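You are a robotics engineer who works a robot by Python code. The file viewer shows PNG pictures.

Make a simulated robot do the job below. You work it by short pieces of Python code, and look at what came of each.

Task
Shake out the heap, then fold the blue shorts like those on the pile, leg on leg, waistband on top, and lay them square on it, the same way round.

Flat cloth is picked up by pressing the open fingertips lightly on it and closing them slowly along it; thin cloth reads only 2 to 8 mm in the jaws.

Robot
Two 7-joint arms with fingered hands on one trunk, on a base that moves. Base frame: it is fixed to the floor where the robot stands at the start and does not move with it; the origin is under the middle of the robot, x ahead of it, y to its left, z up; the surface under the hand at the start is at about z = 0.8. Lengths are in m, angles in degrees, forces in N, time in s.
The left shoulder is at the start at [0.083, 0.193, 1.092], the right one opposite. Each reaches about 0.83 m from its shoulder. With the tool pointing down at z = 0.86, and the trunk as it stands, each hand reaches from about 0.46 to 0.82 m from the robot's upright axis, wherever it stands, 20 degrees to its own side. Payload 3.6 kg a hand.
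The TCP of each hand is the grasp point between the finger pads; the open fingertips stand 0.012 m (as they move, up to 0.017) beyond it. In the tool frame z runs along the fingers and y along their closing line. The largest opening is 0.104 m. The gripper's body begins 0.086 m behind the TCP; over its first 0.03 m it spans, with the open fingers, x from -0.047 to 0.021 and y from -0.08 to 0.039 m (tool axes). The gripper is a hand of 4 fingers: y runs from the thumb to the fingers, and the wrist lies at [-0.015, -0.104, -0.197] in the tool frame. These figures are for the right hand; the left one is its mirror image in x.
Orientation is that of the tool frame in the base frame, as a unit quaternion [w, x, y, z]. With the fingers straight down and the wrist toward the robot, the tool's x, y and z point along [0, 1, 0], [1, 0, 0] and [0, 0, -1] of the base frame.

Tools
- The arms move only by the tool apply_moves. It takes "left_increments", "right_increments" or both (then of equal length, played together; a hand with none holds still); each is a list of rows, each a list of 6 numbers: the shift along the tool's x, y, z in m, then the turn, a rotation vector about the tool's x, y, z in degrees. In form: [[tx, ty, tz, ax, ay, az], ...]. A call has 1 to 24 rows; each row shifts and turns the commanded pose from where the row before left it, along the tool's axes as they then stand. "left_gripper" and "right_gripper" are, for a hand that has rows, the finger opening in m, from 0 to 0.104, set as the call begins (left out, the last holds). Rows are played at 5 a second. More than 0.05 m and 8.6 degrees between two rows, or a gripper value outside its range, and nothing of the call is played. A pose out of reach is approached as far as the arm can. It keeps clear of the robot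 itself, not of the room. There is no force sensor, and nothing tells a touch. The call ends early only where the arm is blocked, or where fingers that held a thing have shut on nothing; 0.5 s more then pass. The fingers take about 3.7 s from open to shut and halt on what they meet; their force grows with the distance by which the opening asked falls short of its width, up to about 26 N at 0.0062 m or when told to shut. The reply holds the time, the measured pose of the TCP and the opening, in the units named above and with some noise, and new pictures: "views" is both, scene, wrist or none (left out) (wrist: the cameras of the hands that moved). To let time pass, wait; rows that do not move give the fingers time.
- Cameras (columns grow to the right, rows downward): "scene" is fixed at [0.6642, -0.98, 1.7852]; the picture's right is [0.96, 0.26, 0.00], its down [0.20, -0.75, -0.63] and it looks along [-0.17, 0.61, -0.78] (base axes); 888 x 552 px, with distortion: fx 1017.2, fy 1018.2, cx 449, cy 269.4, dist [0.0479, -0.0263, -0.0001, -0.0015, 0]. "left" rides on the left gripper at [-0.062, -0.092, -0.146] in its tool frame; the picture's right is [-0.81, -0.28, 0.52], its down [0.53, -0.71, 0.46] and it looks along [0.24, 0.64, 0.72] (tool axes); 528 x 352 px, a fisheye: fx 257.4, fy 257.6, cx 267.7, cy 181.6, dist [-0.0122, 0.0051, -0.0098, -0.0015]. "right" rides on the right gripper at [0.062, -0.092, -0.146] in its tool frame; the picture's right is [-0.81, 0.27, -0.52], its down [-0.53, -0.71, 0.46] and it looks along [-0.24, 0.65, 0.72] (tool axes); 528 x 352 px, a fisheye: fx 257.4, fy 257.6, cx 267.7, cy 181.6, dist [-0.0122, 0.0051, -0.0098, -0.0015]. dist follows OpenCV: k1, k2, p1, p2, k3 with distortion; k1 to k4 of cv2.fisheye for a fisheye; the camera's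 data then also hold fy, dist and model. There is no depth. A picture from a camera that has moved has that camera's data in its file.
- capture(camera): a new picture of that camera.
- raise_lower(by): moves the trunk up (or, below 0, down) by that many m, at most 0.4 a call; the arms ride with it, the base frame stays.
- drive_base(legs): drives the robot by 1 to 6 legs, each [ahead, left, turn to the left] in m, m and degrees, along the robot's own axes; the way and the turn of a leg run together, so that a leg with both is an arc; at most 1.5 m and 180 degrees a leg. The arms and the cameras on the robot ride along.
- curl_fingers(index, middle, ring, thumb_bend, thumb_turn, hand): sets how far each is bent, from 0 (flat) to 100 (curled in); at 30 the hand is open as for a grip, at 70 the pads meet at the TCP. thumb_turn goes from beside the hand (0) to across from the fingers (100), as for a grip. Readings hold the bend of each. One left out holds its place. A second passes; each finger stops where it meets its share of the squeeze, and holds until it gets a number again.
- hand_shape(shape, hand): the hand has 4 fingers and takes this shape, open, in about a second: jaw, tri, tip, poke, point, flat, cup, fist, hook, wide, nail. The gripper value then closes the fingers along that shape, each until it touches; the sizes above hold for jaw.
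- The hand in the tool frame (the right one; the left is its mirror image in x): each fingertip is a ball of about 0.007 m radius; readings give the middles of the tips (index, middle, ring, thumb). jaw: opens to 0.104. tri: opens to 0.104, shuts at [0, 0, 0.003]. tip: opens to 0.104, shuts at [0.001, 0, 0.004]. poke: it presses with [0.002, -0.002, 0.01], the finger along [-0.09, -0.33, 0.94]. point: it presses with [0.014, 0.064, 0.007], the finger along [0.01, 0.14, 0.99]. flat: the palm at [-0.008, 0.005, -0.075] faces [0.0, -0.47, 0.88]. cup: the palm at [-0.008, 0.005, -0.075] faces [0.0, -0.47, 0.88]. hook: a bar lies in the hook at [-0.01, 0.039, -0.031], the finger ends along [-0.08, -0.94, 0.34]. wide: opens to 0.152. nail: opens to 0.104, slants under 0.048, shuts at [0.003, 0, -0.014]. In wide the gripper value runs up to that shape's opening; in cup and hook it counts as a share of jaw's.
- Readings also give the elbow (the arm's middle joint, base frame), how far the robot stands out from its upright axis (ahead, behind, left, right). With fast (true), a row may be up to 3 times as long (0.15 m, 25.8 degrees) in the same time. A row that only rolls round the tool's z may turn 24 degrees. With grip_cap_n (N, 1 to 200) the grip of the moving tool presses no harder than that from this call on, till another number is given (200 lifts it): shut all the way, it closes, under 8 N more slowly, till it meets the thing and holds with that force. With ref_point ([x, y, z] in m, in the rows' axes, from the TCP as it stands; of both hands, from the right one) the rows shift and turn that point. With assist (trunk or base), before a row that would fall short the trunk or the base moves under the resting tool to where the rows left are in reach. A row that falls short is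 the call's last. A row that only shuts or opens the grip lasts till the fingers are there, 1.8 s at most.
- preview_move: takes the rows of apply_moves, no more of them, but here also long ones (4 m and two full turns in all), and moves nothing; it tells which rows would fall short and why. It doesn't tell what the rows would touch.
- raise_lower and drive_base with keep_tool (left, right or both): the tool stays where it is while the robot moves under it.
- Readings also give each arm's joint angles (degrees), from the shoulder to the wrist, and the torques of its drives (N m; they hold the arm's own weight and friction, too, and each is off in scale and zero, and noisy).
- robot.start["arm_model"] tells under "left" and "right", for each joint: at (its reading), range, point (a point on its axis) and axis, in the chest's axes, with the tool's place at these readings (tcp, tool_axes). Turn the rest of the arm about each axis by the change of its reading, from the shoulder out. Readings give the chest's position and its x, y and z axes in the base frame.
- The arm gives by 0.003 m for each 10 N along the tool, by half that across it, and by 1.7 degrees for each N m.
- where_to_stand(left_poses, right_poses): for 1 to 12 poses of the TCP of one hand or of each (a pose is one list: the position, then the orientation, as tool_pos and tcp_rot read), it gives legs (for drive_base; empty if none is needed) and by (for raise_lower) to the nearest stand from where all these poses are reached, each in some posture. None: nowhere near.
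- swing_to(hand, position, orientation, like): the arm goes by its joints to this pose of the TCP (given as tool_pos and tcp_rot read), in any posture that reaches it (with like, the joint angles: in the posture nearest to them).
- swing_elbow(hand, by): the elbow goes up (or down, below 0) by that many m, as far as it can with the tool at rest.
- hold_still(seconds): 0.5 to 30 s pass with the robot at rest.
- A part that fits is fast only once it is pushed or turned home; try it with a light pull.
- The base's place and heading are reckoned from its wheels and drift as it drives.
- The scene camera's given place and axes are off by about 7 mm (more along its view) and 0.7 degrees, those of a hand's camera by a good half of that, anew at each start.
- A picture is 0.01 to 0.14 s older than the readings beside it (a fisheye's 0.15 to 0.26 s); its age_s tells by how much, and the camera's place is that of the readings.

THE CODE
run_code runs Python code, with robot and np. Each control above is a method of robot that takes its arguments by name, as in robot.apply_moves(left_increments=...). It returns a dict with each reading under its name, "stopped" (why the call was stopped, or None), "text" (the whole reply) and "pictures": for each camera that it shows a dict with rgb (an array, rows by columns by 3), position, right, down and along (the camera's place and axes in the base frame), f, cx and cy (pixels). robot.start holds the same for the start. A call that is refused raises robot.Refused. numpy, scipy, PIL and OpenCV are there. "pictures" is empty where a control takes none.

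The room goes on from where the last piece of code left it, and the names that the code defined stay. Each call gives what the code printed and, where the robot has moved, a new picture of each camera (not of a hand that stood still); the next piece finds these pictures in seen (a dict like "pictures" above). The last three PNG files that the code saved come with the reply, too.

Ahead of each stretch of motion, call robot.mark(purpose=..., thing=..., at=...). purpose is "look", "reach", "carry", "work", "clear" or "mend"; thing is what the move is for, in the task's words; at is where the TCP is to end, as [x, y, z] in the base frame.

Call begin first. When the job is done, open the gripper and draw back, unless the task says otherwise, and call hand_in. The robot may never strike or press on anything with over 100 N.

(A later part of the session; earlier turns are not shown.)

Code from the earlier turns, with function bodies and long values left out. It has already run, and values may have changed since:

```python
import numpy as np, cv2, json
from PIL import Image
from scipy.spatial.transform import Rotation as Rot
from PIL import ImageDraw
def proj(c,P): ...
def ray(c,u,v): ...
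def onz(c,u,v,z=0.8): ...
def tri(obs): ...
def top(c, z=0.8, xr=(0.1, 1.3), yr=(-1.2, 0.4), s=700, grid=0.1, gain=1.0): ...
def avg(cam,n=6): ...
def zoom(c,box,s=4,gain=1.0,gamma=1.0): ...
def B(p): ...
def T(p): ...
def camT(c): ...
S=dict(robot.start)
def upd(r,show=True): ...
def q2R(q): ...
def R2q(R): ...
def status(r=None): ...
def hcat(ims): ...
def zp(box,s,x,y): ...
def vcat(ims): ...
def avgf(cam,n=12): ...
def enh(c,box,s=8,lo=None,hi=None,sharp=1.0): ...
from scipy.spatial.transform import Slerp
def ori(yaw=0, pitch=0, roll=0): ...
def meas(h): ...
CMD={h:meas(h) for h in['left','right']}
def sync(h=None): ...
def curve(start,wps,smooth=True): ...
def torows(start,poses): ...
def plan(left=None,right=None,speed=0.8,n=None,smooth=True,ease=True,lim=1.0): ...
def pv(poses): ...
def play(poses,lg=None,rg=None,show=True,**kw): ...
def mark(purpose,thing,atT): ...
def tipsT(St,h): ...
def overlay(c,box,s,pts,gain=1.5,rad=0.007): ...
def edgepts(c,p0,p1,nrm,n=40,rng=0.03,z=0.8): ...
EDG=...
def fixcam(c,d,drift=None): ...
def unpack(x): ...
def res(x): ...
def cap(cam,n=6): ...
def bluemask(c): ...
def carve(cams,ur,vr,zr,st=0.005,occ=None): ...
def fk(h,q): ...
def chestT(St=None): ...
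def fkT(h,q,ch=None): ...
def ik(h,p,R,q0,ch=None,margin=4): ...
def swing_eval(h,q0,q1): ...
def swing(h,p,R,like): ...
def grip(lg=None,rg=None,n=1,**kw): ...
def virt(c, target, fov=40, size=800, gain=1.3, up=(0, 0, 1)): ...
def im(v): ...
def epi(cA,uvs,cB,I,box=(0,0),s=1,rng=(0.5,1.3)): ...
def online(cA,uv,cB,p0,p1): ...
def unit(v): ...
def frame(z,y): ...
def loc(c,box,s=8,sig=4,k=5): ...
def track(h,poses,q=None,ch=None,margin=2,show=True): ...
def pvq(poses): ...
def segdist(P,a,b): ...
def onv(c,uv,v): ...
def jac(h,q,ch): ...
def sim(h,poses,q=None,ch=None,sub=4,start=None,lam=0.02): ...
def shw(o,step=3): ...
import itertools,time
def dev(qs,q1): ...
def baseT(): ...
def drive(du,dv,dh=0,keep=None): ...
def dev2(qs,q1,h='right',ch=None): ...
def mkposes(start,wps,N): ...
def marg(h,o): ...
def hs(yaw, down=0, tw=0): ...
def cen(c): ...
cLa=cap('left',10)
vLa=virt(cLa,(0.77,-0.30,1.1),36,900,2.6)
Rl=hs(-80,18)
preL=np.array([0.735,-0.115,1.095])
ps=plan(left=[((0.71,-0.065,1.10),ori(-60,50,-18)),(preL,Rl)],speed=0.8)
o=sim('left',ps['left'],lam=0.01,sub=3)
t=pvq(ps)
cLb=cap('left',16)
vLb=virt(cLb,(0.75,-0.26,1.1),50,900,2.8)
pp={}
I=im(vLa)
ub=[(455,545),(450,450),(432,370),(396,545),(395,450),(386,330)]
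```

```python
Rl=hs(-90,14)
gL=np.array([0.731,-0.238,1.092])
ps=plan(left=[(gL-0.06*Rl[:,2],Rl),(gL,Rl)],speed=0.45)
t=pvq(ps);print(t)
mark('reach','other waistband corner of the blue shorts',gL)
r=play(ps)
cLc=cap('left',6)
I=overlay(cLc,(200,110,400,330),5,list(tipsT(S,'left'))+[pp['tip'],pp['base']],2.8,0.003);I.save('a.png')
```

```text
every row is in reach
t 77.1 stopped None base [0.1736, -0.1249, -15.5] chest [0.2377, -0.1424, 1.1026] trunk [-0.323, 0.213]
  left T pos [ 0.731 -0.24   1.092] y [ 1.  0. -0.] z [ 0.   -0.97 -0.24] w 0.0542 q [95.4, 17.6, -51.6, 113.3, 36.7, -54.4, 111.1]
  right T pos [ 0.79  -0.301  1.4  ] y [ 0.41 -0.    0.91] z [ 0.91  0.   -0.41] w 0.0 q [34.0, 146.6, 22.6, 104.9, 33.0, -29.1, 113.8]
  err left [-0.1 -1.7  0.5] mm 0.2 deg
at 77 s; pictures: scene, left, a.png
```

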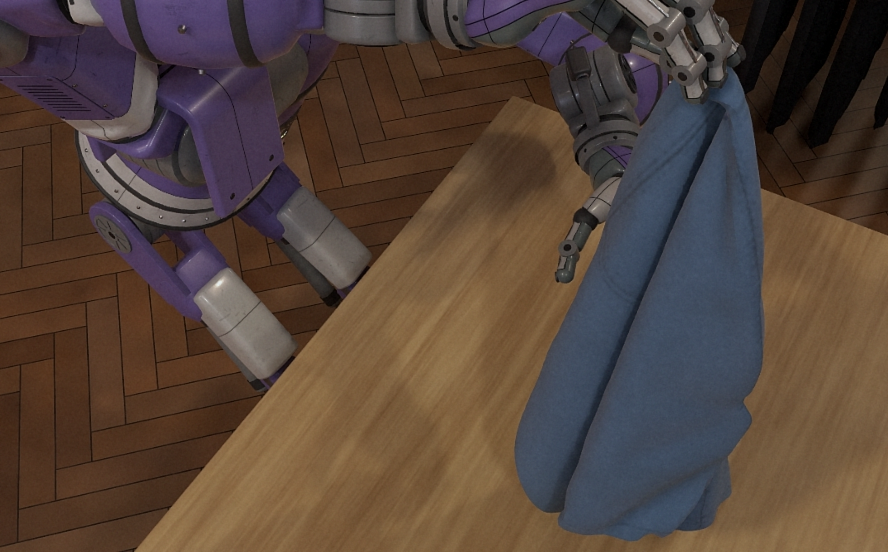

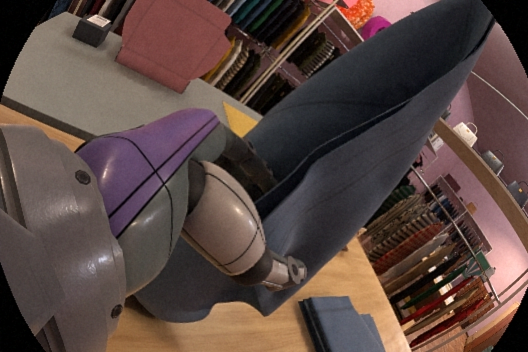

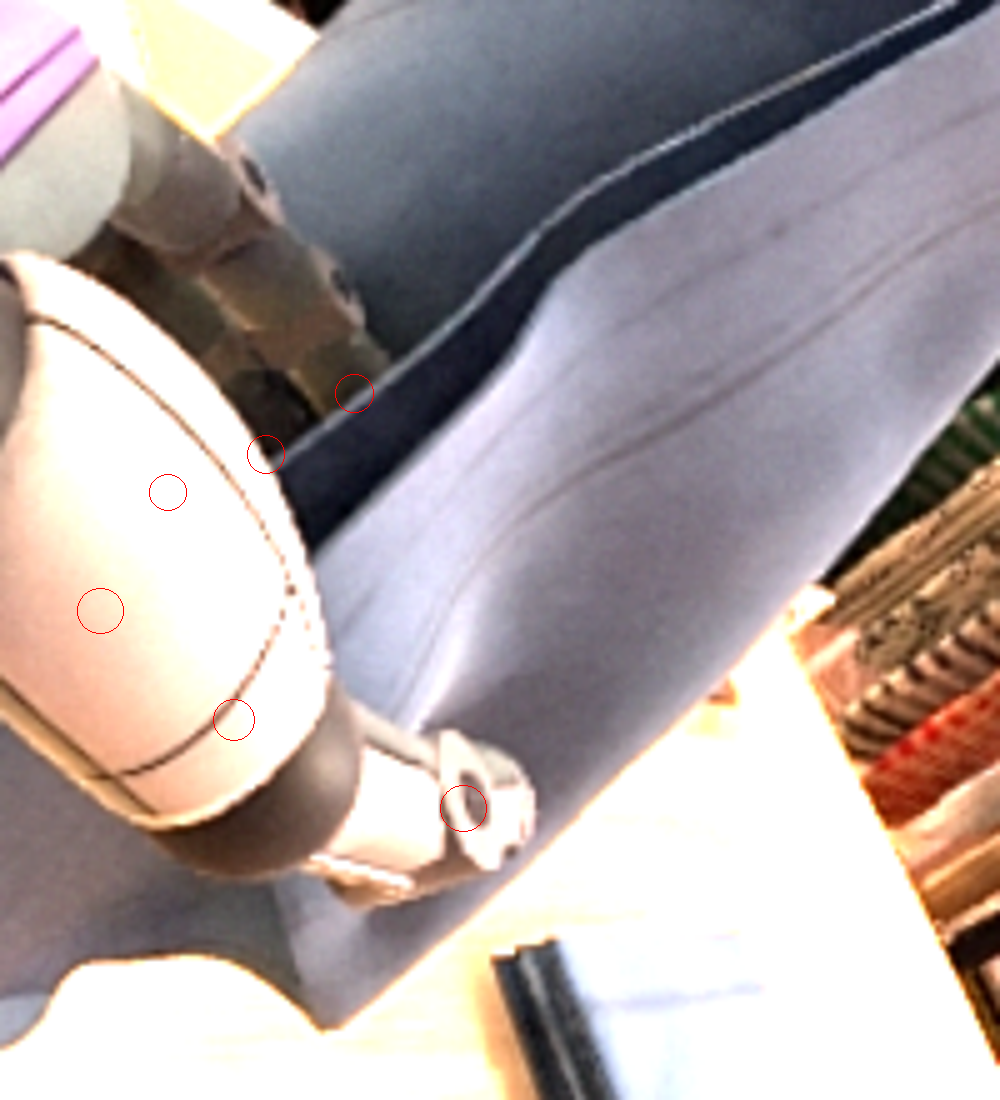

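```python
P,e=tri([(vLa,362,305),(vLb,418,325),(cLc,*zp((200,110),5,556,284))]);print(P,e,(Rl.T@(P-gL)*1000).round())
if abs(P[1]+0.2214)<0.01:
    r=grip(lg=0.0,n=3);print(S['left_fingertips'],S['left_bend'])
    zoom(cap('left',4),(200,110,400,330),4,2.8).save('a.png')
```

```text
[ 0.7401 -0.2242  1.1441] [array([10.8,  1.2]), array([2.1, 5.4]), array([-1.6, -6. ])] [-47.   9. -26.]
t 80.1 stopped None base [0.1736, -0.1249, -15.5] chest [0.2378, -0.1424, 1.1026] trunk [-0.323, 0.213]
  left T pos [ 0.731 -0.239  1.093] y [ 1.  0. -0.] z [ 0.   -0.97 -0.24] w 0.0 q [95.4, 17.7, -51.5, 113.3, 36.7, -54.4, 111.1]
  right T pos [ 0.79  -0.301  1.4  ] y [ 0.41 -0.    0.91] z [ 0.91  0.   -0.41] w 0.0 q [34.0, 146.6, 22.6, 105.0, 33.0, -29.1, 113.9]
  err left [ 0.1 -1.5  0.7] mm 0.2 deg
[[-0.007, 0.0037, 0.0044], [0.0076, 0.0017, 0.0056], [0.0279, -0.0004, -0.0002], [-0.0007, -0.011, 0.0038]] [69.0, 71.0, 72.0, 70.0, 100.0]
at 81 s; pictures: scene, left, a.png
```

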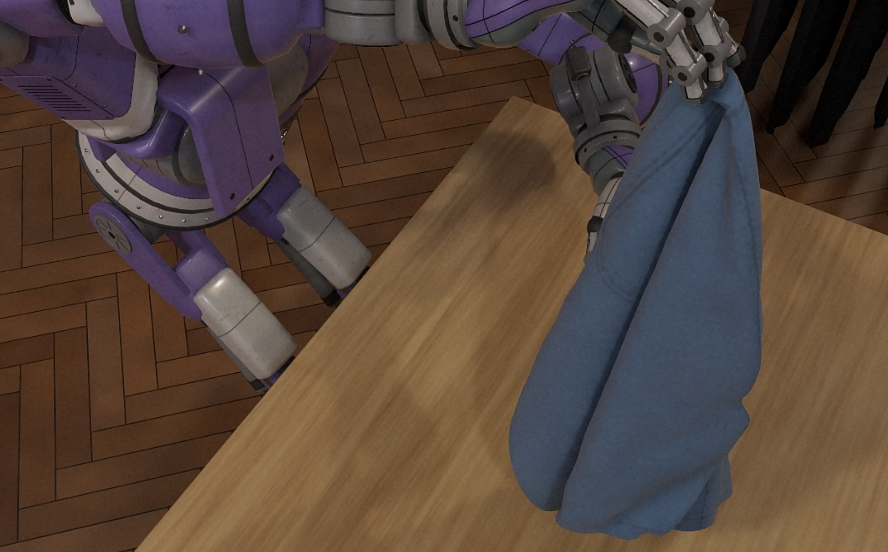

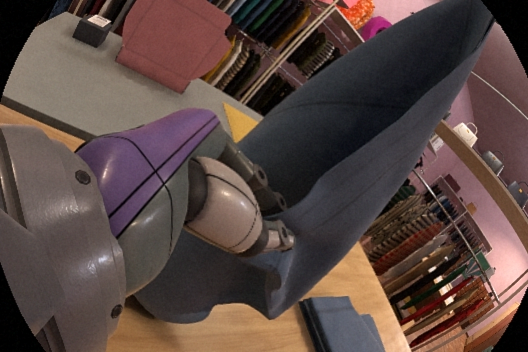

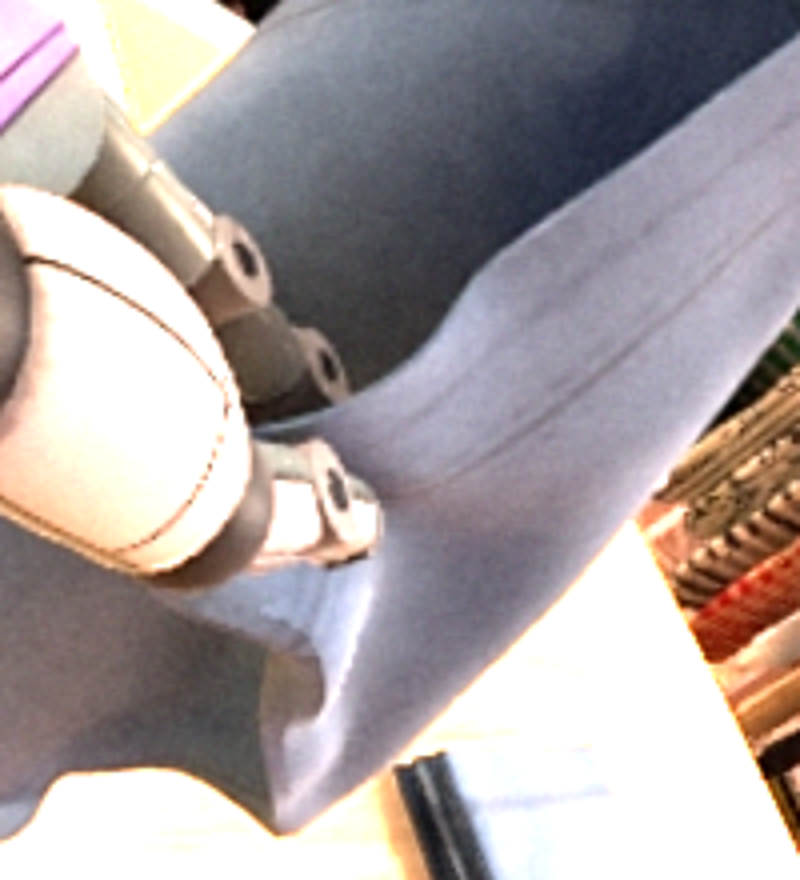

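```python
R0_=CMD['right'];L0_=CMD['left']
Rf=(np.array([0.84,-0.29,1.36]),ori(4,58));Lf=(np.array([0.84,0.025,1.36]),ori(-4,58))
d0=L0_[0]-R0_[0];d1=Lf[0]-Rf[0]
slR=Slerp([0,1],Rot.from_matrix([R0_[1],Rf[1]]));slL=Slerp([0,1],Rot.from_matrix([L0_[1],Lf[1]]))
N=18;w=np.ones(N);w[0]=w[-1]=0.5;A=np.cumsum(w)/w.sum()
om=np.arccos(unit(d0)@unit(d1))
ps={'left':[],'right':[]}
for a in A:
    pr=R0_[0]*(1-a)+Rf[0]*a
    dd=(np.sin((1-a)*om)*unit(d0)+np.sin(a*om)*unit(d1))/np.sin(om)*(np.linalg.norm(d0)*(1-a)+np.linalg.norm(d1)*a-0.018*np.sin(np.pi*a))
    ps['right'].append((pr,slR(a).as_matrix()));ps['left'].append((pr+dd,slL(a).as_matrix()))
for h in ps:
    rw=np.array(torows(CMD[h],ps[h]));o=sim(h,ps[h],lam=0.01,sub=2);print(h,np.linalg.norm(rw[:,:3],axis=1).max(),np.linalg.norm(rw[:,3:],axis=1).max(),o[-1][0].round(),marg(h,o),max(x[1] for x in o))
t=pvq(ps);print(t)
if 'every row' in t:
    mark('work','shake out the blue shorts',Lf[0])
    r=play(ps);print(S['left_fingertips'],S['right_fingertips'])
```

```text
left 0.025928454865703682 5.369013270528962 [142.  34. -60.  97.  32. -73.  53.] (np.float64(24.0), 4) 0.0006316663530569046
right 0.003812200410828327 0.5260481230382119 [ 24. 147.  26.  96.  42. -22. 103.] (np.float64(0.0), 2) 0.0006908310126007301
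every row is in reach
t 85.4 stopped None base [0.1736, -0.1249, -15.5] chest [0.2377, -0.1424, 1.1034] trunk [-0.323, 0.213]
  left T pos [0.841 0.023 1.36 ] y [ 0.53 -0.04  0.85] z [ 0.85 -0.06 -0.53] w 0.0 q [142.1, 33.5, -60.1, 96.7, 31.6, -72.9, 53.7]
  right T pos [ 0.841 -0.29   1.359] y [0.52 0.04 0.85] z [ 0.85  0.06 -0.53] w 0.0 q [15.4, 137.6, 42.0, 96.6, 48.2, -30.3, 85.1]
  err left [ 0.5 -1.8 -0.1] mm 0.1 deg
  err right [ 0.7 -0.2 -0.6] mm 0.3 deg
[[-0.007, 0.0037, 0.0044], [0.0076, 0.0017, 0.0056], [0.0279, -0.0004, -0.0002], [-0.0008, -0.01, 0.0036]] [[0.0083, 0.0057, 0.0052], [-0.0101, 0.0024, 0.0047], [-0.0276, 0.0, 0.0016], [0.001, -0.0076, 0.0041]]
at 85 s; pictures: scene, right, left
```

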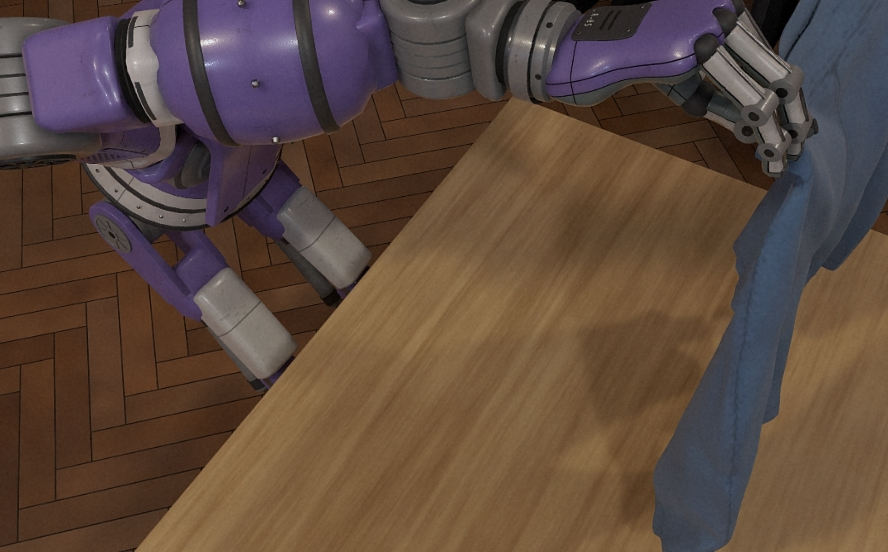

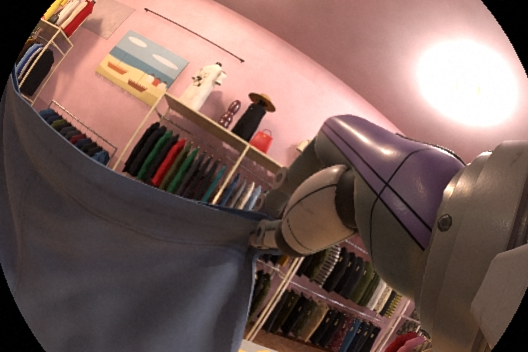

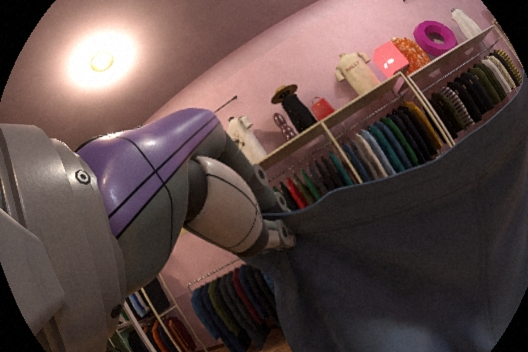

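```python
def front(c,u,vr=(-0.45,0.2),zr=(0.8,1.45),s=1200,gain=2.2):
    W=int((vr[1]-vr[0])*s);H=int((zr[1]-zr[0])*s);a,b=np.meshgrid(np.arange(W),np.arange(H))
    P=np.stack([np.full(a.shape,u),vr[1]-a/s,zr[1]-b/s],-1);q=proj(c,P).astype(np.float32)
    I=Image.fromarray(np.clip(cv2.remap(c['f32'],q[...,0],q[...,1],cv2.INTER_LINEAR)*gain,0,255).astype(np.uint8));D=ImageDraw.Draw(I,'RGBA')
    for z in np.arange(zr[0],zr[1],0.05):D.line([(0,(zr[1]-z)*s),(W,(zr[1]-z)*s)],fill=(255,255,255,50));D.text((2,(zr[1]-z)*s),f'{z:.2f}',fill=(255,255,0))
    for v in np.arange(vr[0],vr[1],0.05):D.line([((vr[1]-v)*s,0),((vr[1]-v)*s,H)],fill=(255,255,255,50));D.text(((vr[1]-v)*s,2),f'{v:.2f}',fill=(255,255,0))
    return I
cL=cap('left',3);cR=cap('right',3)
hcat([front(cL,0.84,zr=(1.1,1.45),gain=3),front(cR,0.84,zr=(1.1,1.45))]).save('a.png')
```

```text
at 88 s; pictures: a.png
```

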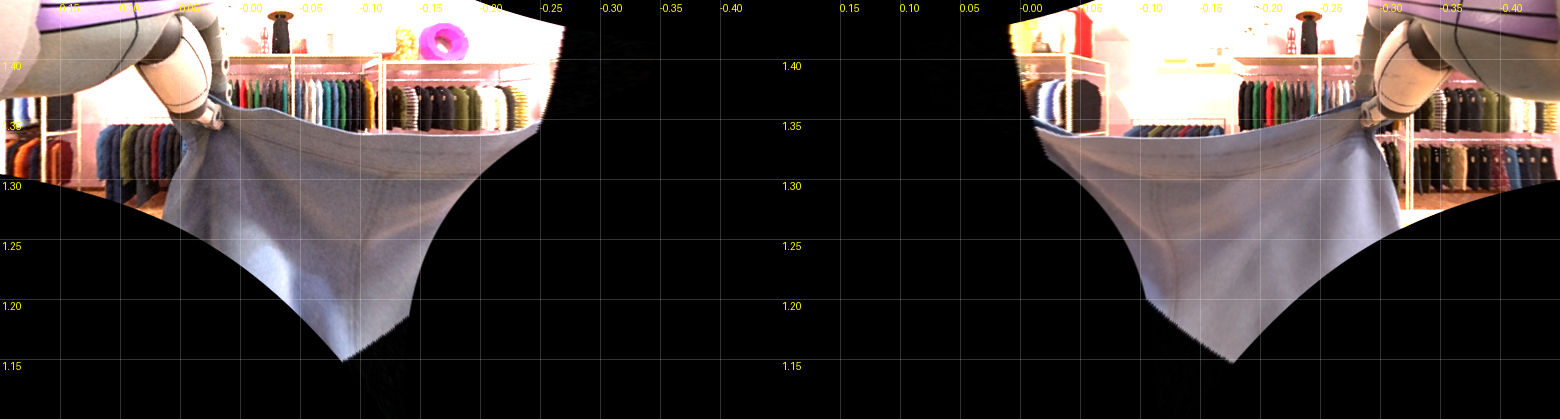

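```python
vl,vr=0.032,-0.292
def both(seq,yaw=4,dv=0):
    return {'left':[(np.array([u,vl+dv,z]),ori(-yaw,p)) for u,z,p in seq],'right':[(np.array([u,vr+dv,z]),ori(yaw,p)) for u,z,p in seq]}
seq=[(0.84,1.38,58),(0.84,1.42,58),(0.84,1.42,58),(0.85,1.31,58),(0.85,1.31,58),(0.84,1.42,58),(0.84,1.42,58),(0.85,1.31,58),(0.85,1.31,58),(0.86,1.33,58),(0.87,1.34,58)]
ps=both(seq)
for h in ps:
    o=sim(h,ps[h],lam=0.01,sub=2);print(h,o[-1][0].round(),marg(h,o),max(x[1] for x in o))
t=pvq(ps);print(t)
if 'every row' in t:
    mark('work','shake out the blue shorts',(0.87,vr,1.34))
    r=play(ps,fast=True);print(S['left_fingertips'],S['right_fingertips'])
```

```text
left [139.  34. -62.  94.  30. -68.  54.] (np.float64(21.0), 1) 0.057231421740843
right [ 10. 139.  43.  93.  43. -29.  89.] (np.float64(1.0), 2) 0.3685302741614297
every row is in reach
t 92.8 stopped None base [0.1736, -0.1249, -15.5] chest [0.2375, -0.1422, 1.1032] trunk [-0.323, 0.213]
  left T pos [0.87  0.031 1.341] y [ 0.52 -0.04  0.85] z [ 0.85 -0.06 -0.53] w 0.0 q [139.0, 33.8, -61.2, 93.9, 29.1, -67.6, 53.7]
  right T pos [ 0.87  -0.292  1.339] y [0.53 0.04 0.85] z [ 0.85  0.06 -0.53] w 0.0 q [1.3, 133.6, 56.9, 93.1, 45.2, -34.8, 77.4]
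  err left [-0.4 -1.   1.1] mm 0.3 deg
  err right [-0.  -0.  -0.5] mm 0.1 deg
[[-0.007, 0.0037, 0.0044], [0.0076, 0.0017, 0.0056], [0.0279, -0.0004, -0.0002], [-0.0008, -0.01, 0.0036]] [[0.0083, 0.0057, 0.0052], [-0.0101, 0.0024, 0.0047], [-0.0276, 0.0, 0.0016], [0.0008, -0.006, 0.0038]]
at 93 s; pictures: scene, right, left
```

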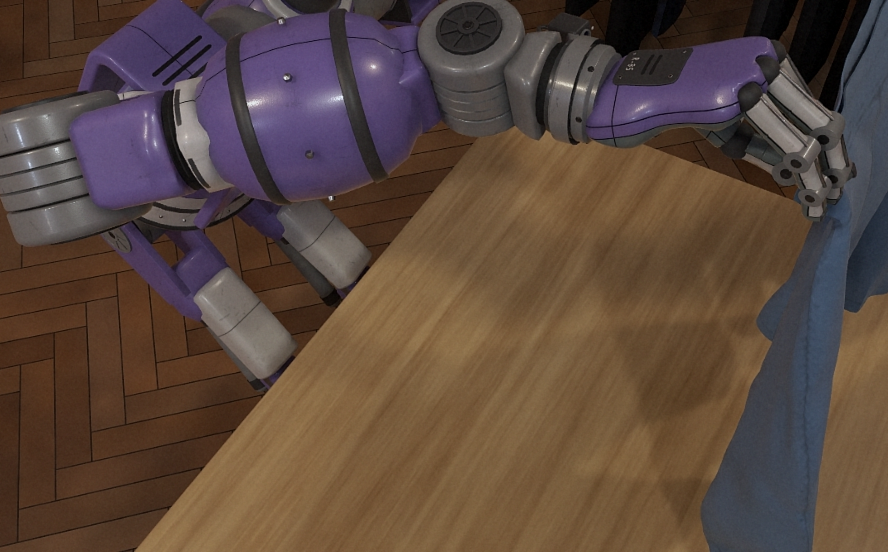

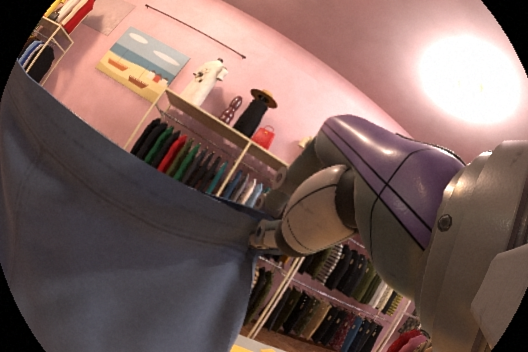

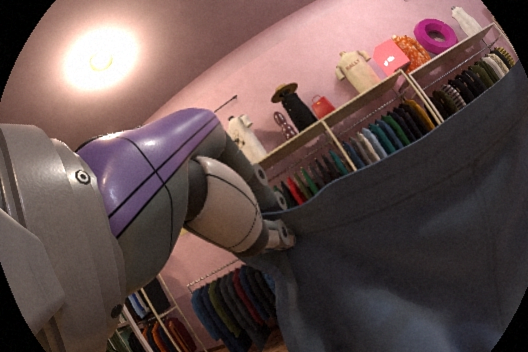

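```python
wp=[(0.93,1.32,58),(0.96,1.285,58),(0.92,1.225,56),(0.84,1.14,50),(0.765,1.035,42),(0.705,0.94,35)]
W=both(wp)
ps=plan(left=W['left'],right=W['right'],speed=0.65)
for h in ps:
    o=sim(h,ps[h],lam=0.01,sub=2);print(h,len(o),o[-1][0].round(),marg(h,o),max(x[1] for x in o))
t=pvq(ps);print(t)
if 'every row' in t:
    mark('work','lay the blue shorts out flat',(0.705,vr,0.94))
    r=play(ps);print(S['left_fingertips'],S['right_fingertips'])
```

```text
left 18 [ 99.  52. -77. 143.   4. -88.  81.] (np.float64(1.0), 4) 9.039993324534262
right 18 [-30. 105.  47. 144.   3. -60.  97.] (np.float64(0.0), 4) 4.226734099828706
left hand would fall short: row 17, 18 (row 17: joint 4 at its end (1 is at the shoulder); short by 0.006 m and 0.0 degrees; the last pose is in reach with the trunk moved by 0.05 m; with assist the robot looks for a place from which the rows are in reach) | right hand would fall short: row 18 (row 18: joint 4 at its end (1 is at the shoulder); short by 0.009 m and 0.0 degrees; the last pose is in reach with the trunk moved by 0.05 m; with assist the robot looks for a place from which the rows are in reach)
at 95 s; pictures: scene
```

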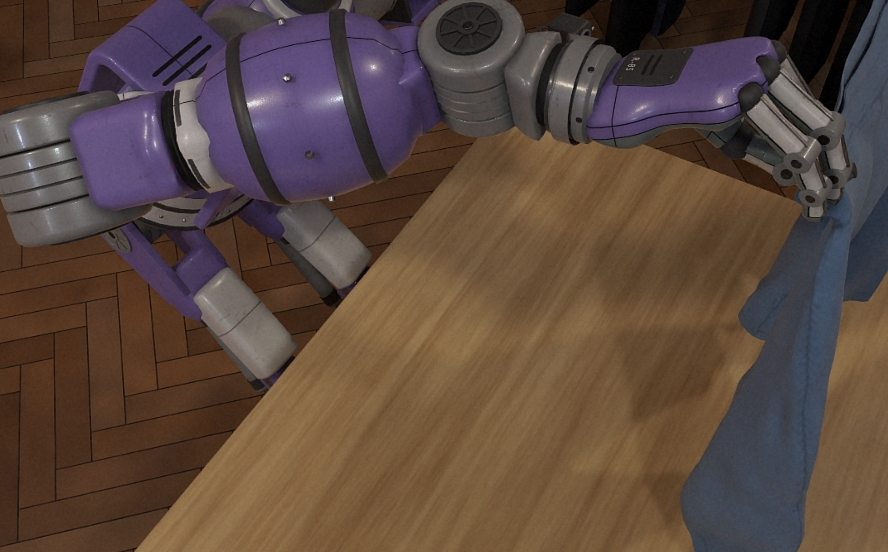

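```python
wp=[(0.93,1.32,58),(0.965,1.285,58),(0.925,1.225,55),(0.85,1.14,46),(0.78,1.035,36),(0.72,0.935,27)]
W=both(wp)
ps=plan(left=W['left'],right=W['right'],speed=0.6)
for h in ps:
    o=sim(h,ps[h],lam=0.01,sub=2);print(h,len(o),o[-1][0].round(),marg(h,o),max(x[1] for x in o))
t=pvq(ps);print(t)
if 'every row' in t:
    mark('work','lay the blue shorts out flat',(0.72,vr,0.935))
    r=play(ps);print(S['left_fingertips'],S['right_fingertips'])
```

```text
left 20 [103.  52. -75. 140.  18. -87.  79.] (np.float64(4.0), 4) 0.0021457953890929825
right 20 [-24. 109.  47. 139.  19. -57.  92.] (np.float64(5.0), 4) 0.0022675973347026225
every row is in reach
t 101.7 stopped None base [0.1736, -0.1249, -15.5] chest [0.2375, -0.1423, 1.103] trunk [-0.323, 0.213]
  left T pos [0.72  0.031 0.935] y [ 0.89 -0.06  0.46] z [ 0.45 -0.03 -0.89] w 0.0 q [103.0, 51.4, -75.3, 139.8, 17.8, -87.2, 79.2]
  right T pos [ 0.721 -0.293  0.935] y [0.89 0.06 0.45] z [ 0.45  0.03 -0.89] w 0.0 q [-23.8, 109.1, 46.3, 139.3, 18.7, -56.9, 92.5]
  err left [-0.1 -1.4  0.2] mm 0.2 deg
  err right [ 0.6 -0.7 -0.2] mm 0.3 deg
[[-0.007, 0.0037, 0.0044], [0.0076, 0.0017, 0.0056], [0.0279, -0.0004, -0.0002], [-0.0008, -0.01, 0.0036]] [[0.0083, 0.0057, 0.0052], [-0.0101, 0.0024, 0.0047], [-0.0276, 0.0, 0.0016], [0.0008, -0.006, 0.0038]]
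at 102 s; pictures: scene, right, left
```

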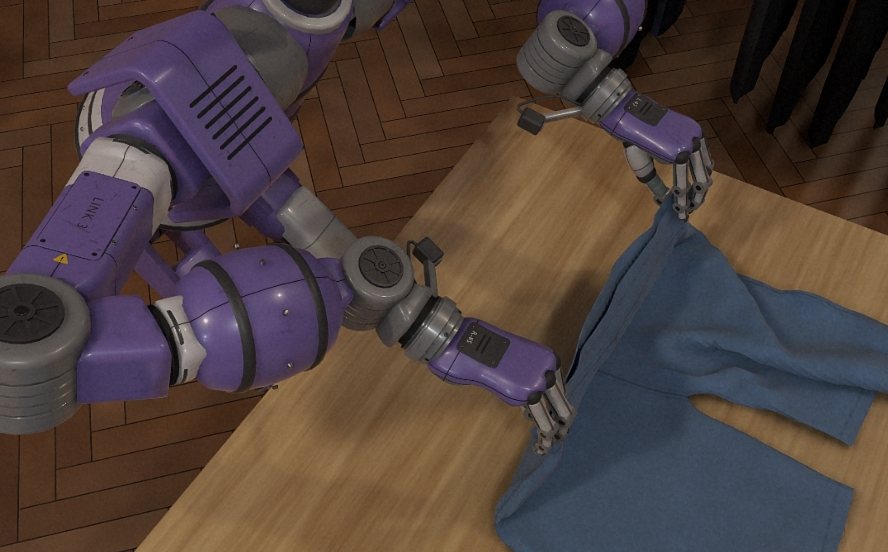

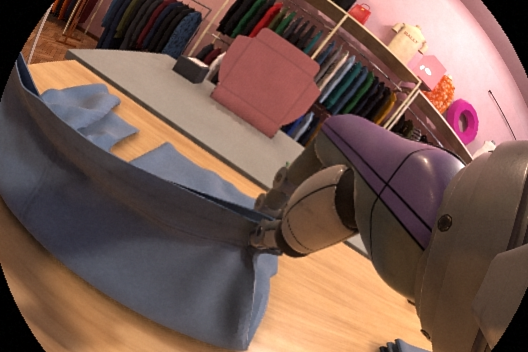

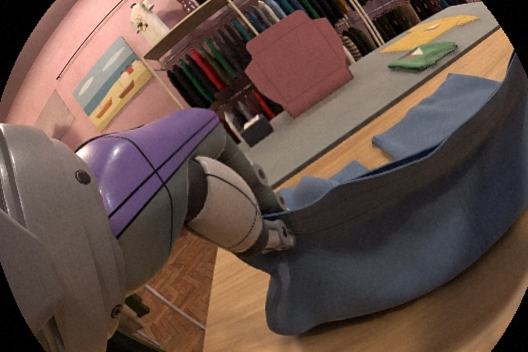

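```python
cS=cap('scene',5)
top(cS,0.805,(0.55,1.1),(-0.45,0.27),1400,0.05,1.9).save('a.png')
zoom(cS,(600,190,888,480),4,1.9).save('b.png')
cR=cap('right',6);im(virt(cR,(0.9,-0.1,0.82),60,900,1.6)).save('c.png')
```

```text
at 102 s; pictures: a.png, b.png, c.png
```

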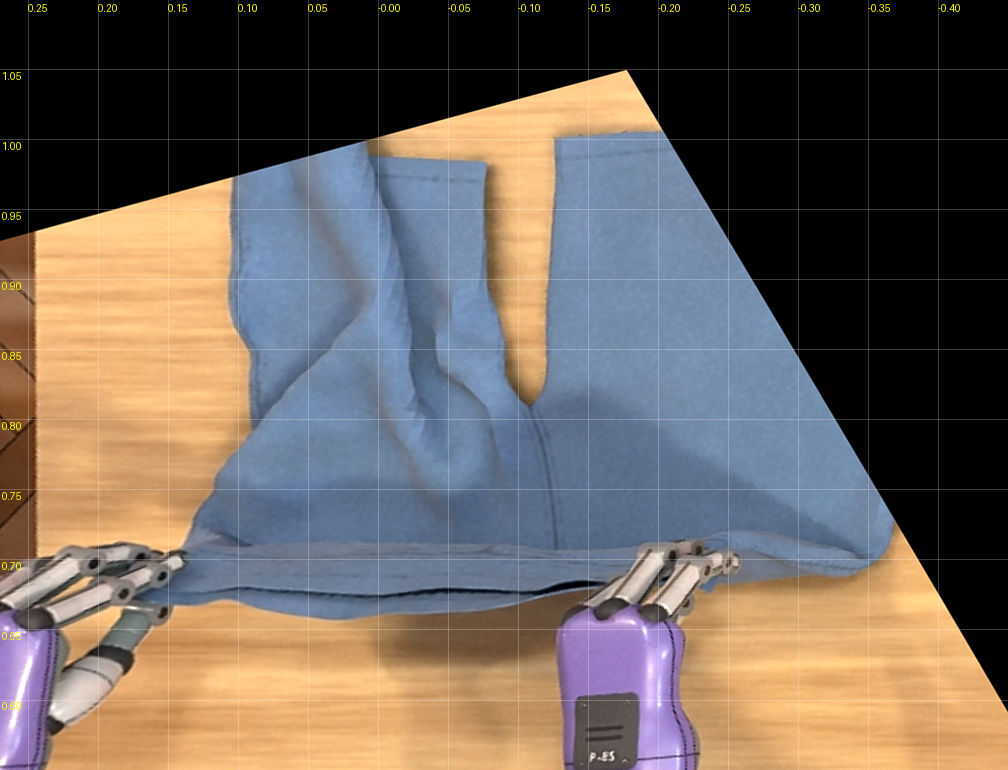

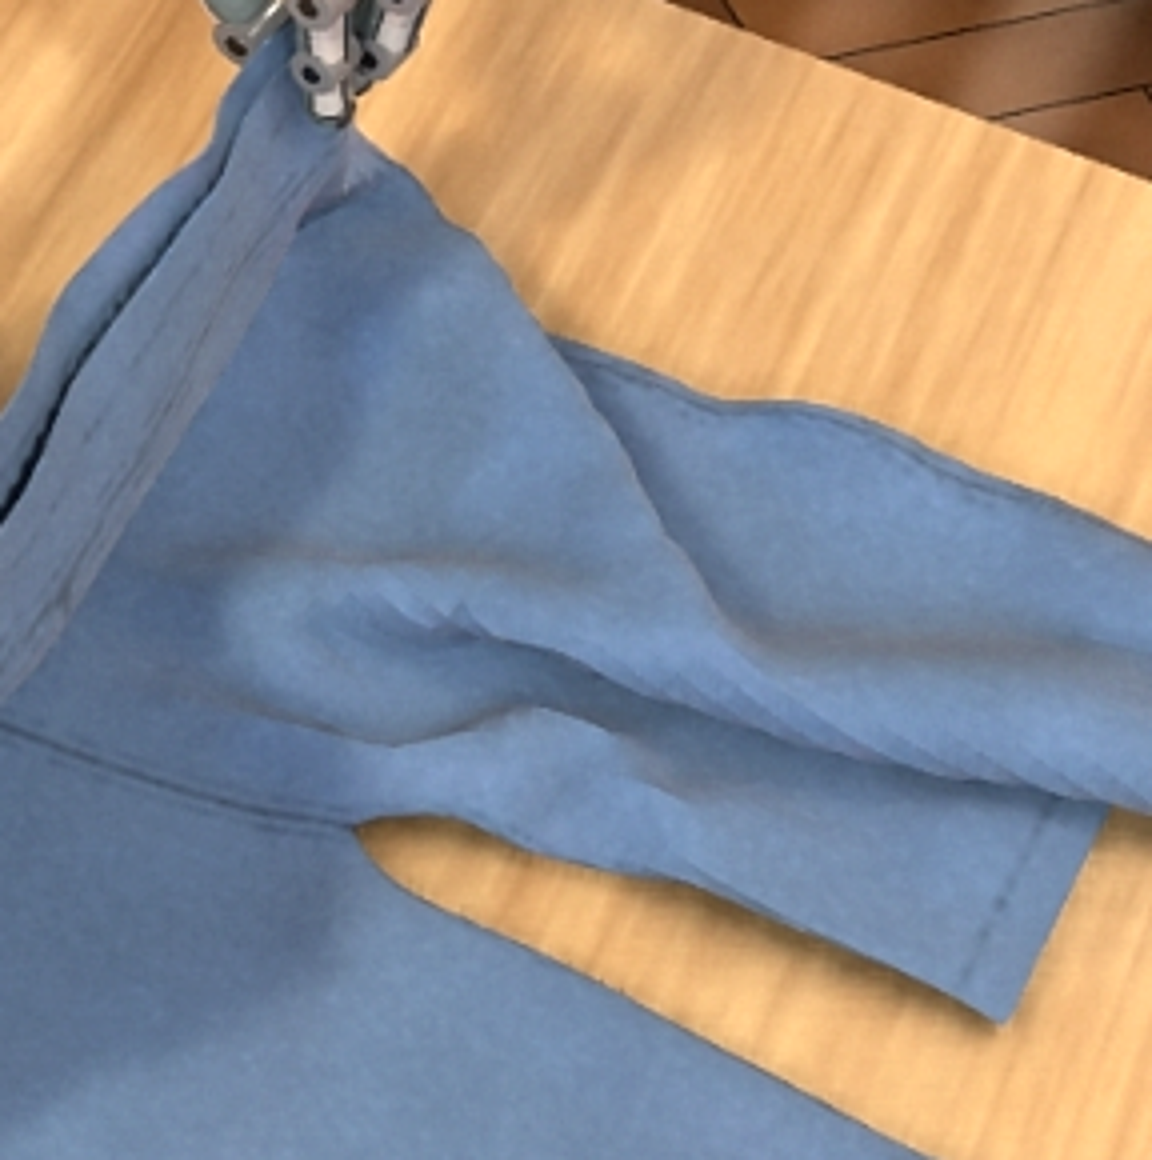

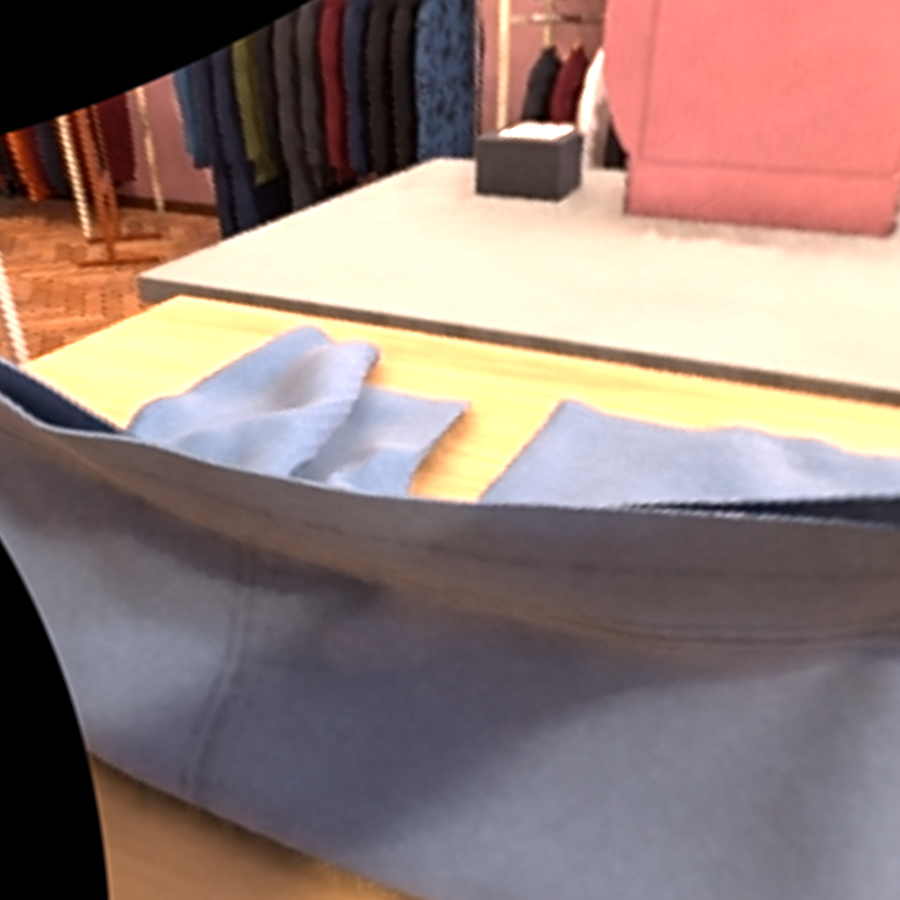

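```python
top(cS,0.0,(-0.9,0.5),(-0.7,0.9),500,0.1,1.9).save('a.png')
mark('work','lay the blue shorts out flat',(0.41,vr,0.935))
r=drive(-0.305,0.0,0.3)
print(S['left_fingertips'],S['right_fingertips'])
cS=cap('scene',5)
top(cS,0.805,(0.3,1.0),(-0.5,0.27),1200,0.05,1.9).save('b.png')
```

```text
t 104.7 stopped None base [-0.1147, -0.0392, -15.8] chest [-0.0519, -0.0598, 1.103] trunk [-0.323, 0.213]
  left T pos [0.419 0.034 0.935] y [ 0.89 -0.06  0.45] z [ 0.45 -0.03 -0.89] w 0.0 q [103.0, 51.3, -75.3, 139.7, 17.8, -87.3, 79.2]
  right T pos [ 0.419 -0.289  0.935] y [0.89 0.06 0.46] z [ 0.45  0.03 -0.89] w 0.0 q [-23.8, 109.1, 46.3, 139.4, 18.8, -57.1, 92.5]
base T (array([-0.1004, -0.0679]), np.float64(-0.6000000000000014))
[[-0.007, 0.0037, 0.0044], [0.0076, 0.0019, 0.004], [0.0279, -0.0004, -0.0002], [-0.0008, -0.01, 0.0036]] [[0.0083, 0.0057, 0.0052], [-0.0101, 0.0024, 0.0047], [-0.0276, 0.0, 0.0016], [0.0008, -0.006, 0.0038]]
at 105 s; pictures: scene, right, left, a.png, b.png
```

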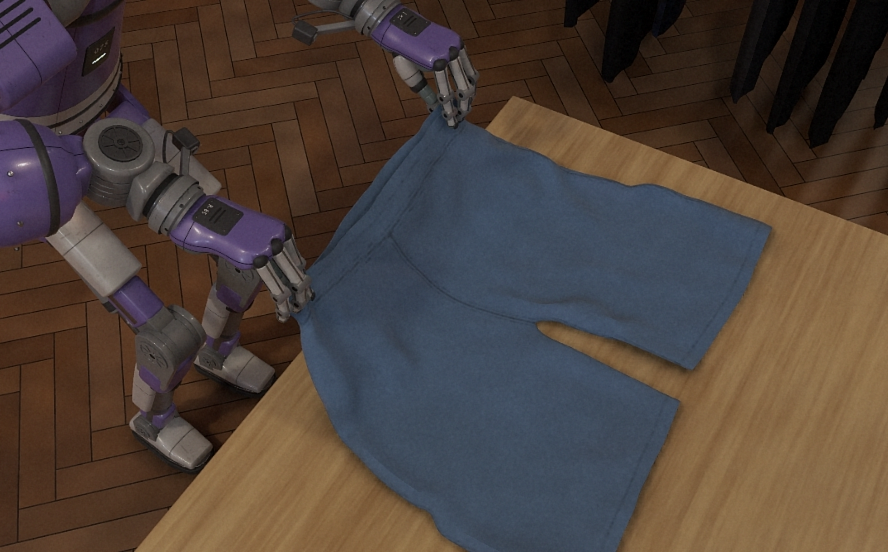

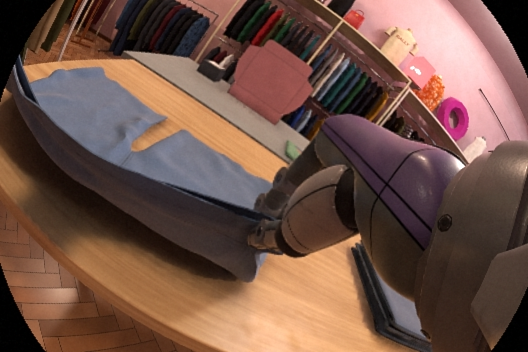

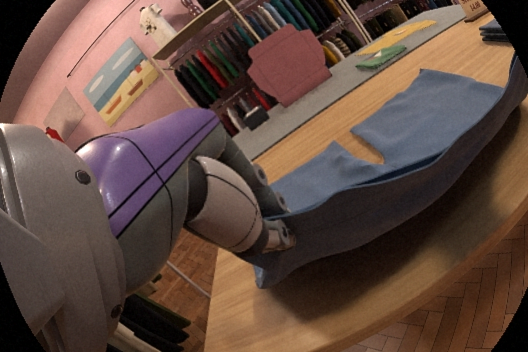

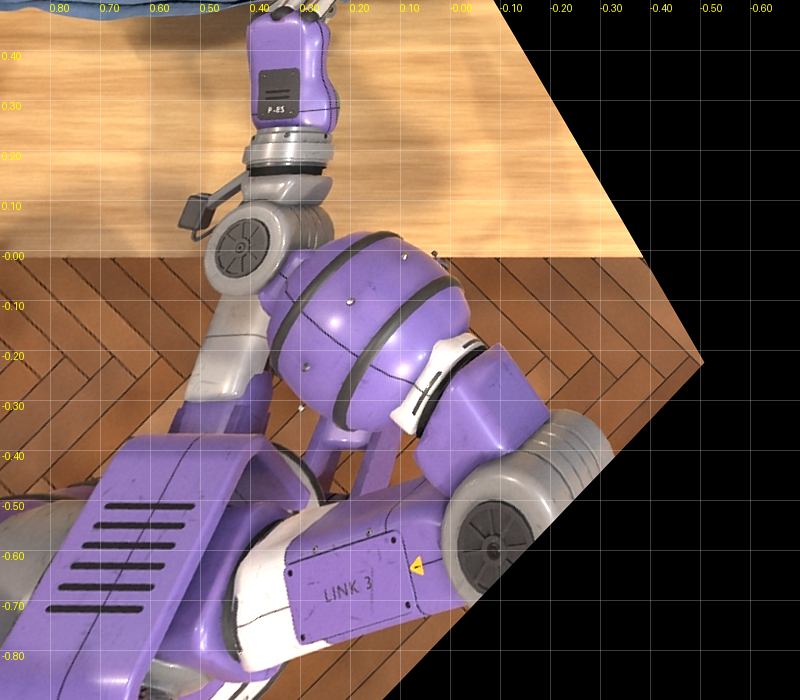

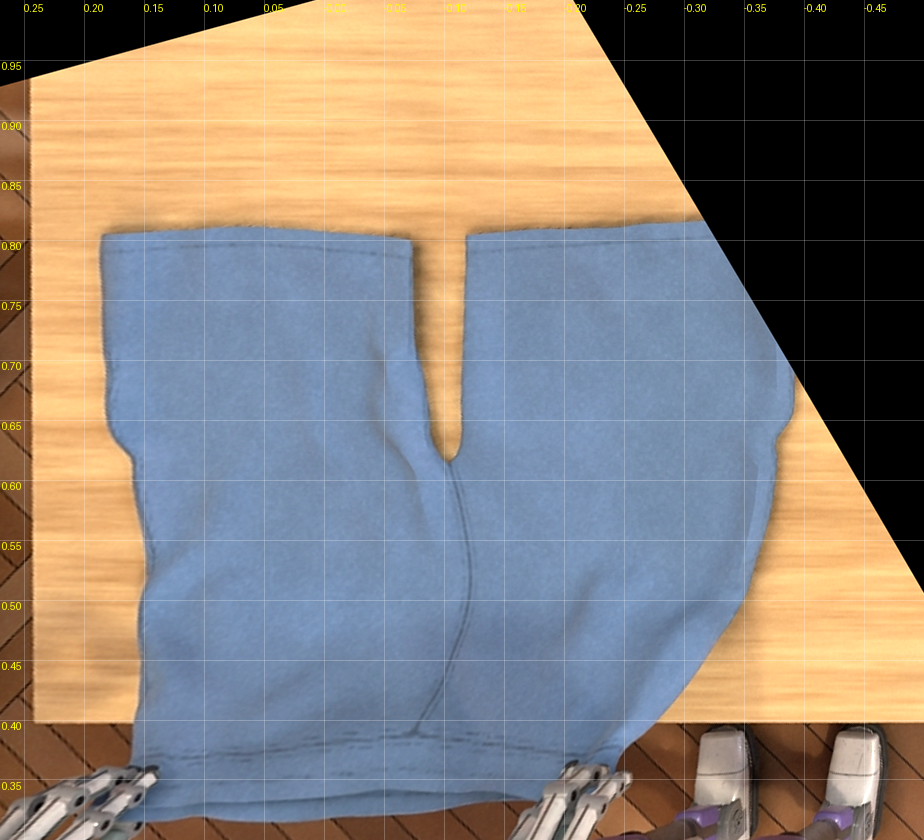

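```python
cL=cap('left',6);cR=cap('right',6)
def edgefit(cams,show=True):
    out={}
    for nm,c in cams.items():
        for e,(a,b,nn) in EDG.items():
            q=edgepts(c,a,b,nn,n=60)
            if len(q)>3:
                P=np.array([onz(c,*p) for p in q]);k=1 if e=='left' else 0
                m=np.abs(P[:,k]-np.median(P[:,k]))<0.008
                if m.sum()>3:
                    f=np.polyfit(P[m,1-k],P[m,k],1);out[nm,e]=P[m]
                    if show: print(nm,e,m.sum(),'mean',P[m,k].mean().round(4),'at',P[m,1-k].mean().round(2),'slope deg',np.degrees(f[0]).round(2))
    return out
o=edgefit({'S':cS,'L':cL,'R':cR})
hcat([overlay(cS,(240,220,340,340),6,tipsT(S,'right'),2),overlay(cS,(390,30,500,150),6,tipsT(S,'left'),2)]).save('a.png')
for pit in(15,20,27):
  for u in(0.362,0.372):
    W={'left':[(np.array([u,0.057,0.83]),ori(-4,pit))],'right':[(np.array([u,-0.267,0.83]),ori(4,pit))]}
    print(pit,u,pvq(plan(**W))[:170])
```

```text
S near 12 mean 0.3956 at -0.32 slope deg -0.03
S left 48 mean 0.2491 at 0.68 slope deg 0.3
L left 19 mean 0.2482 at 0.57 slope deg -0.11
L far 57 mean 1.1048 at -0.35 slope deg -0.15
R near 5 mean 0.3943 at -0.21 slope deg 0.36
R left 35 mean 0.253 at 0.87 slope deg 0.74
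R far 36 mean 1.1045 at -0.11 slope deg 0.51
15 0.362 every row is in reach
15 0.372 every row is in reach
20 0.362 every row is in reach
20 0.372 every row is in reach
27 0.362 left hand would fall short: row 4 (row 4: joint 4 at its end (1 is at the shoulder); short by 0.011 m and 0.0 degrees; the last pose is in reach with the trunk moved by 0
27 0.372 every row is in reach
at 105 s; pictures: scene, a.png
```

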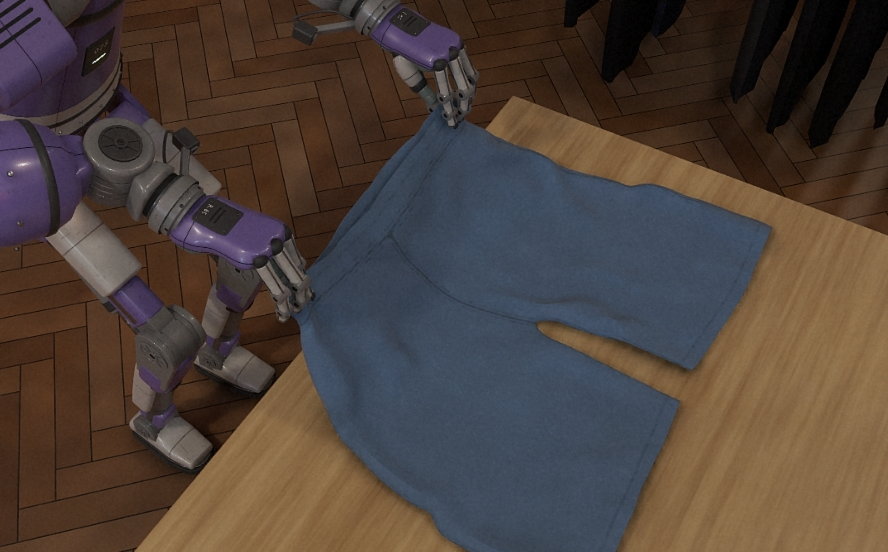

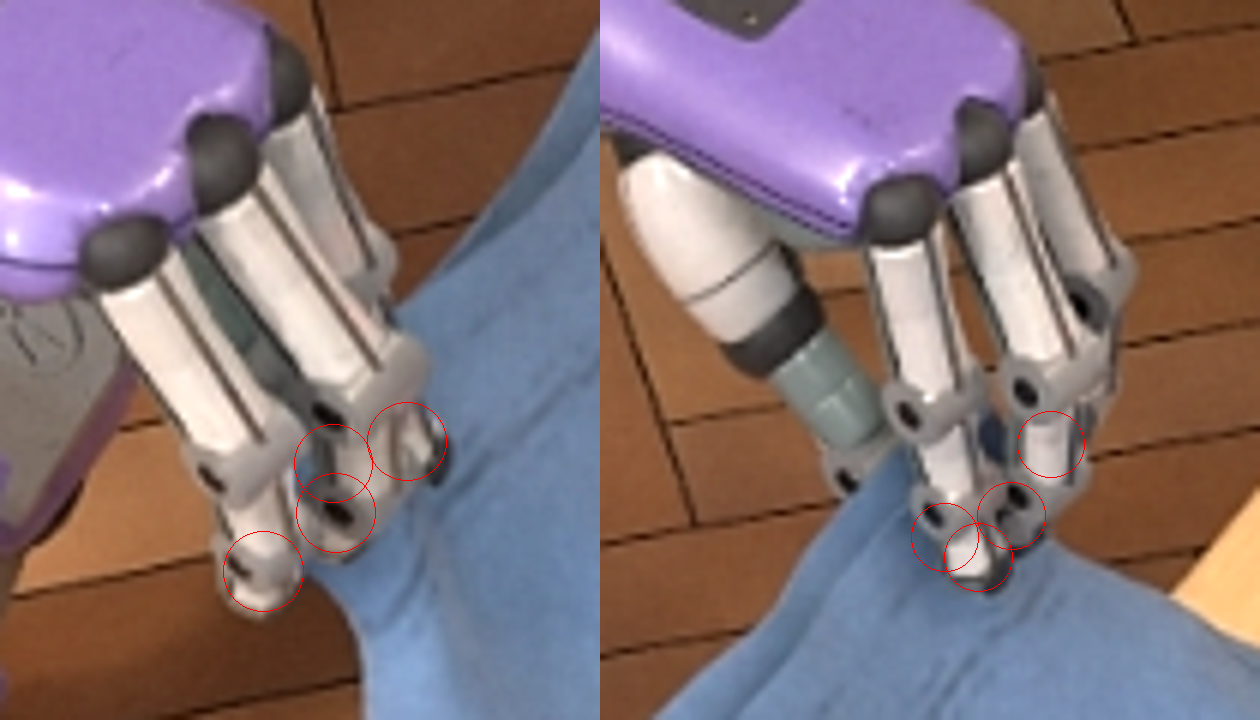

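```python
W={'left':[(np.array([0.375,0.055,0.825]),ori(-2,26))],'right':[(np.array([0.375,-0.270,0.825]),ori(2,26))]}
ps=plan(**W,speed=0.5);t=pvq(ps);print(t)
if 'every row' in t:
    mark('work','lay the blue shorts out flat',(0.375,-0.27,0.825))
    r=play(ps)
    cS=cap('scene',5)
    top(cS,0.805,(0.28,0.9),(-0.5,0.27),1300,0.05,1.9).save('b.png')
```

```text
every row is in reach
t 107.5 stopped None base [-0.115, -0.0391, -15.8] chest [-0.0521, -0.0598, 1.1032] trunk [-0.323, 0.213]
  left T pos [0.376 0.055 0.825] y [ 0.9  -0.03  0.43] z [ 0.43 -0.01 -0.9 ] w 0.0 q [87.4, 55.8, -86.4, 141.0, -5.4, -83.7, 87.7]
  right T pos [ 0.374 -0.27   0.826] y [0.9  0.03 0.44] z [ 0.44  0.01 -0.9 ] w 0.0 q [-46.0, 116.7, 41.9, 141.5, -7.6, -70.7, 110.8]
  err left [ 0.7  0.3 -0.3] mm 0.4 deg
  err right [-1.2  0.4  1.2] mm 0.2 deg
at 108 s; pictures: scene, right, left, b.png
```

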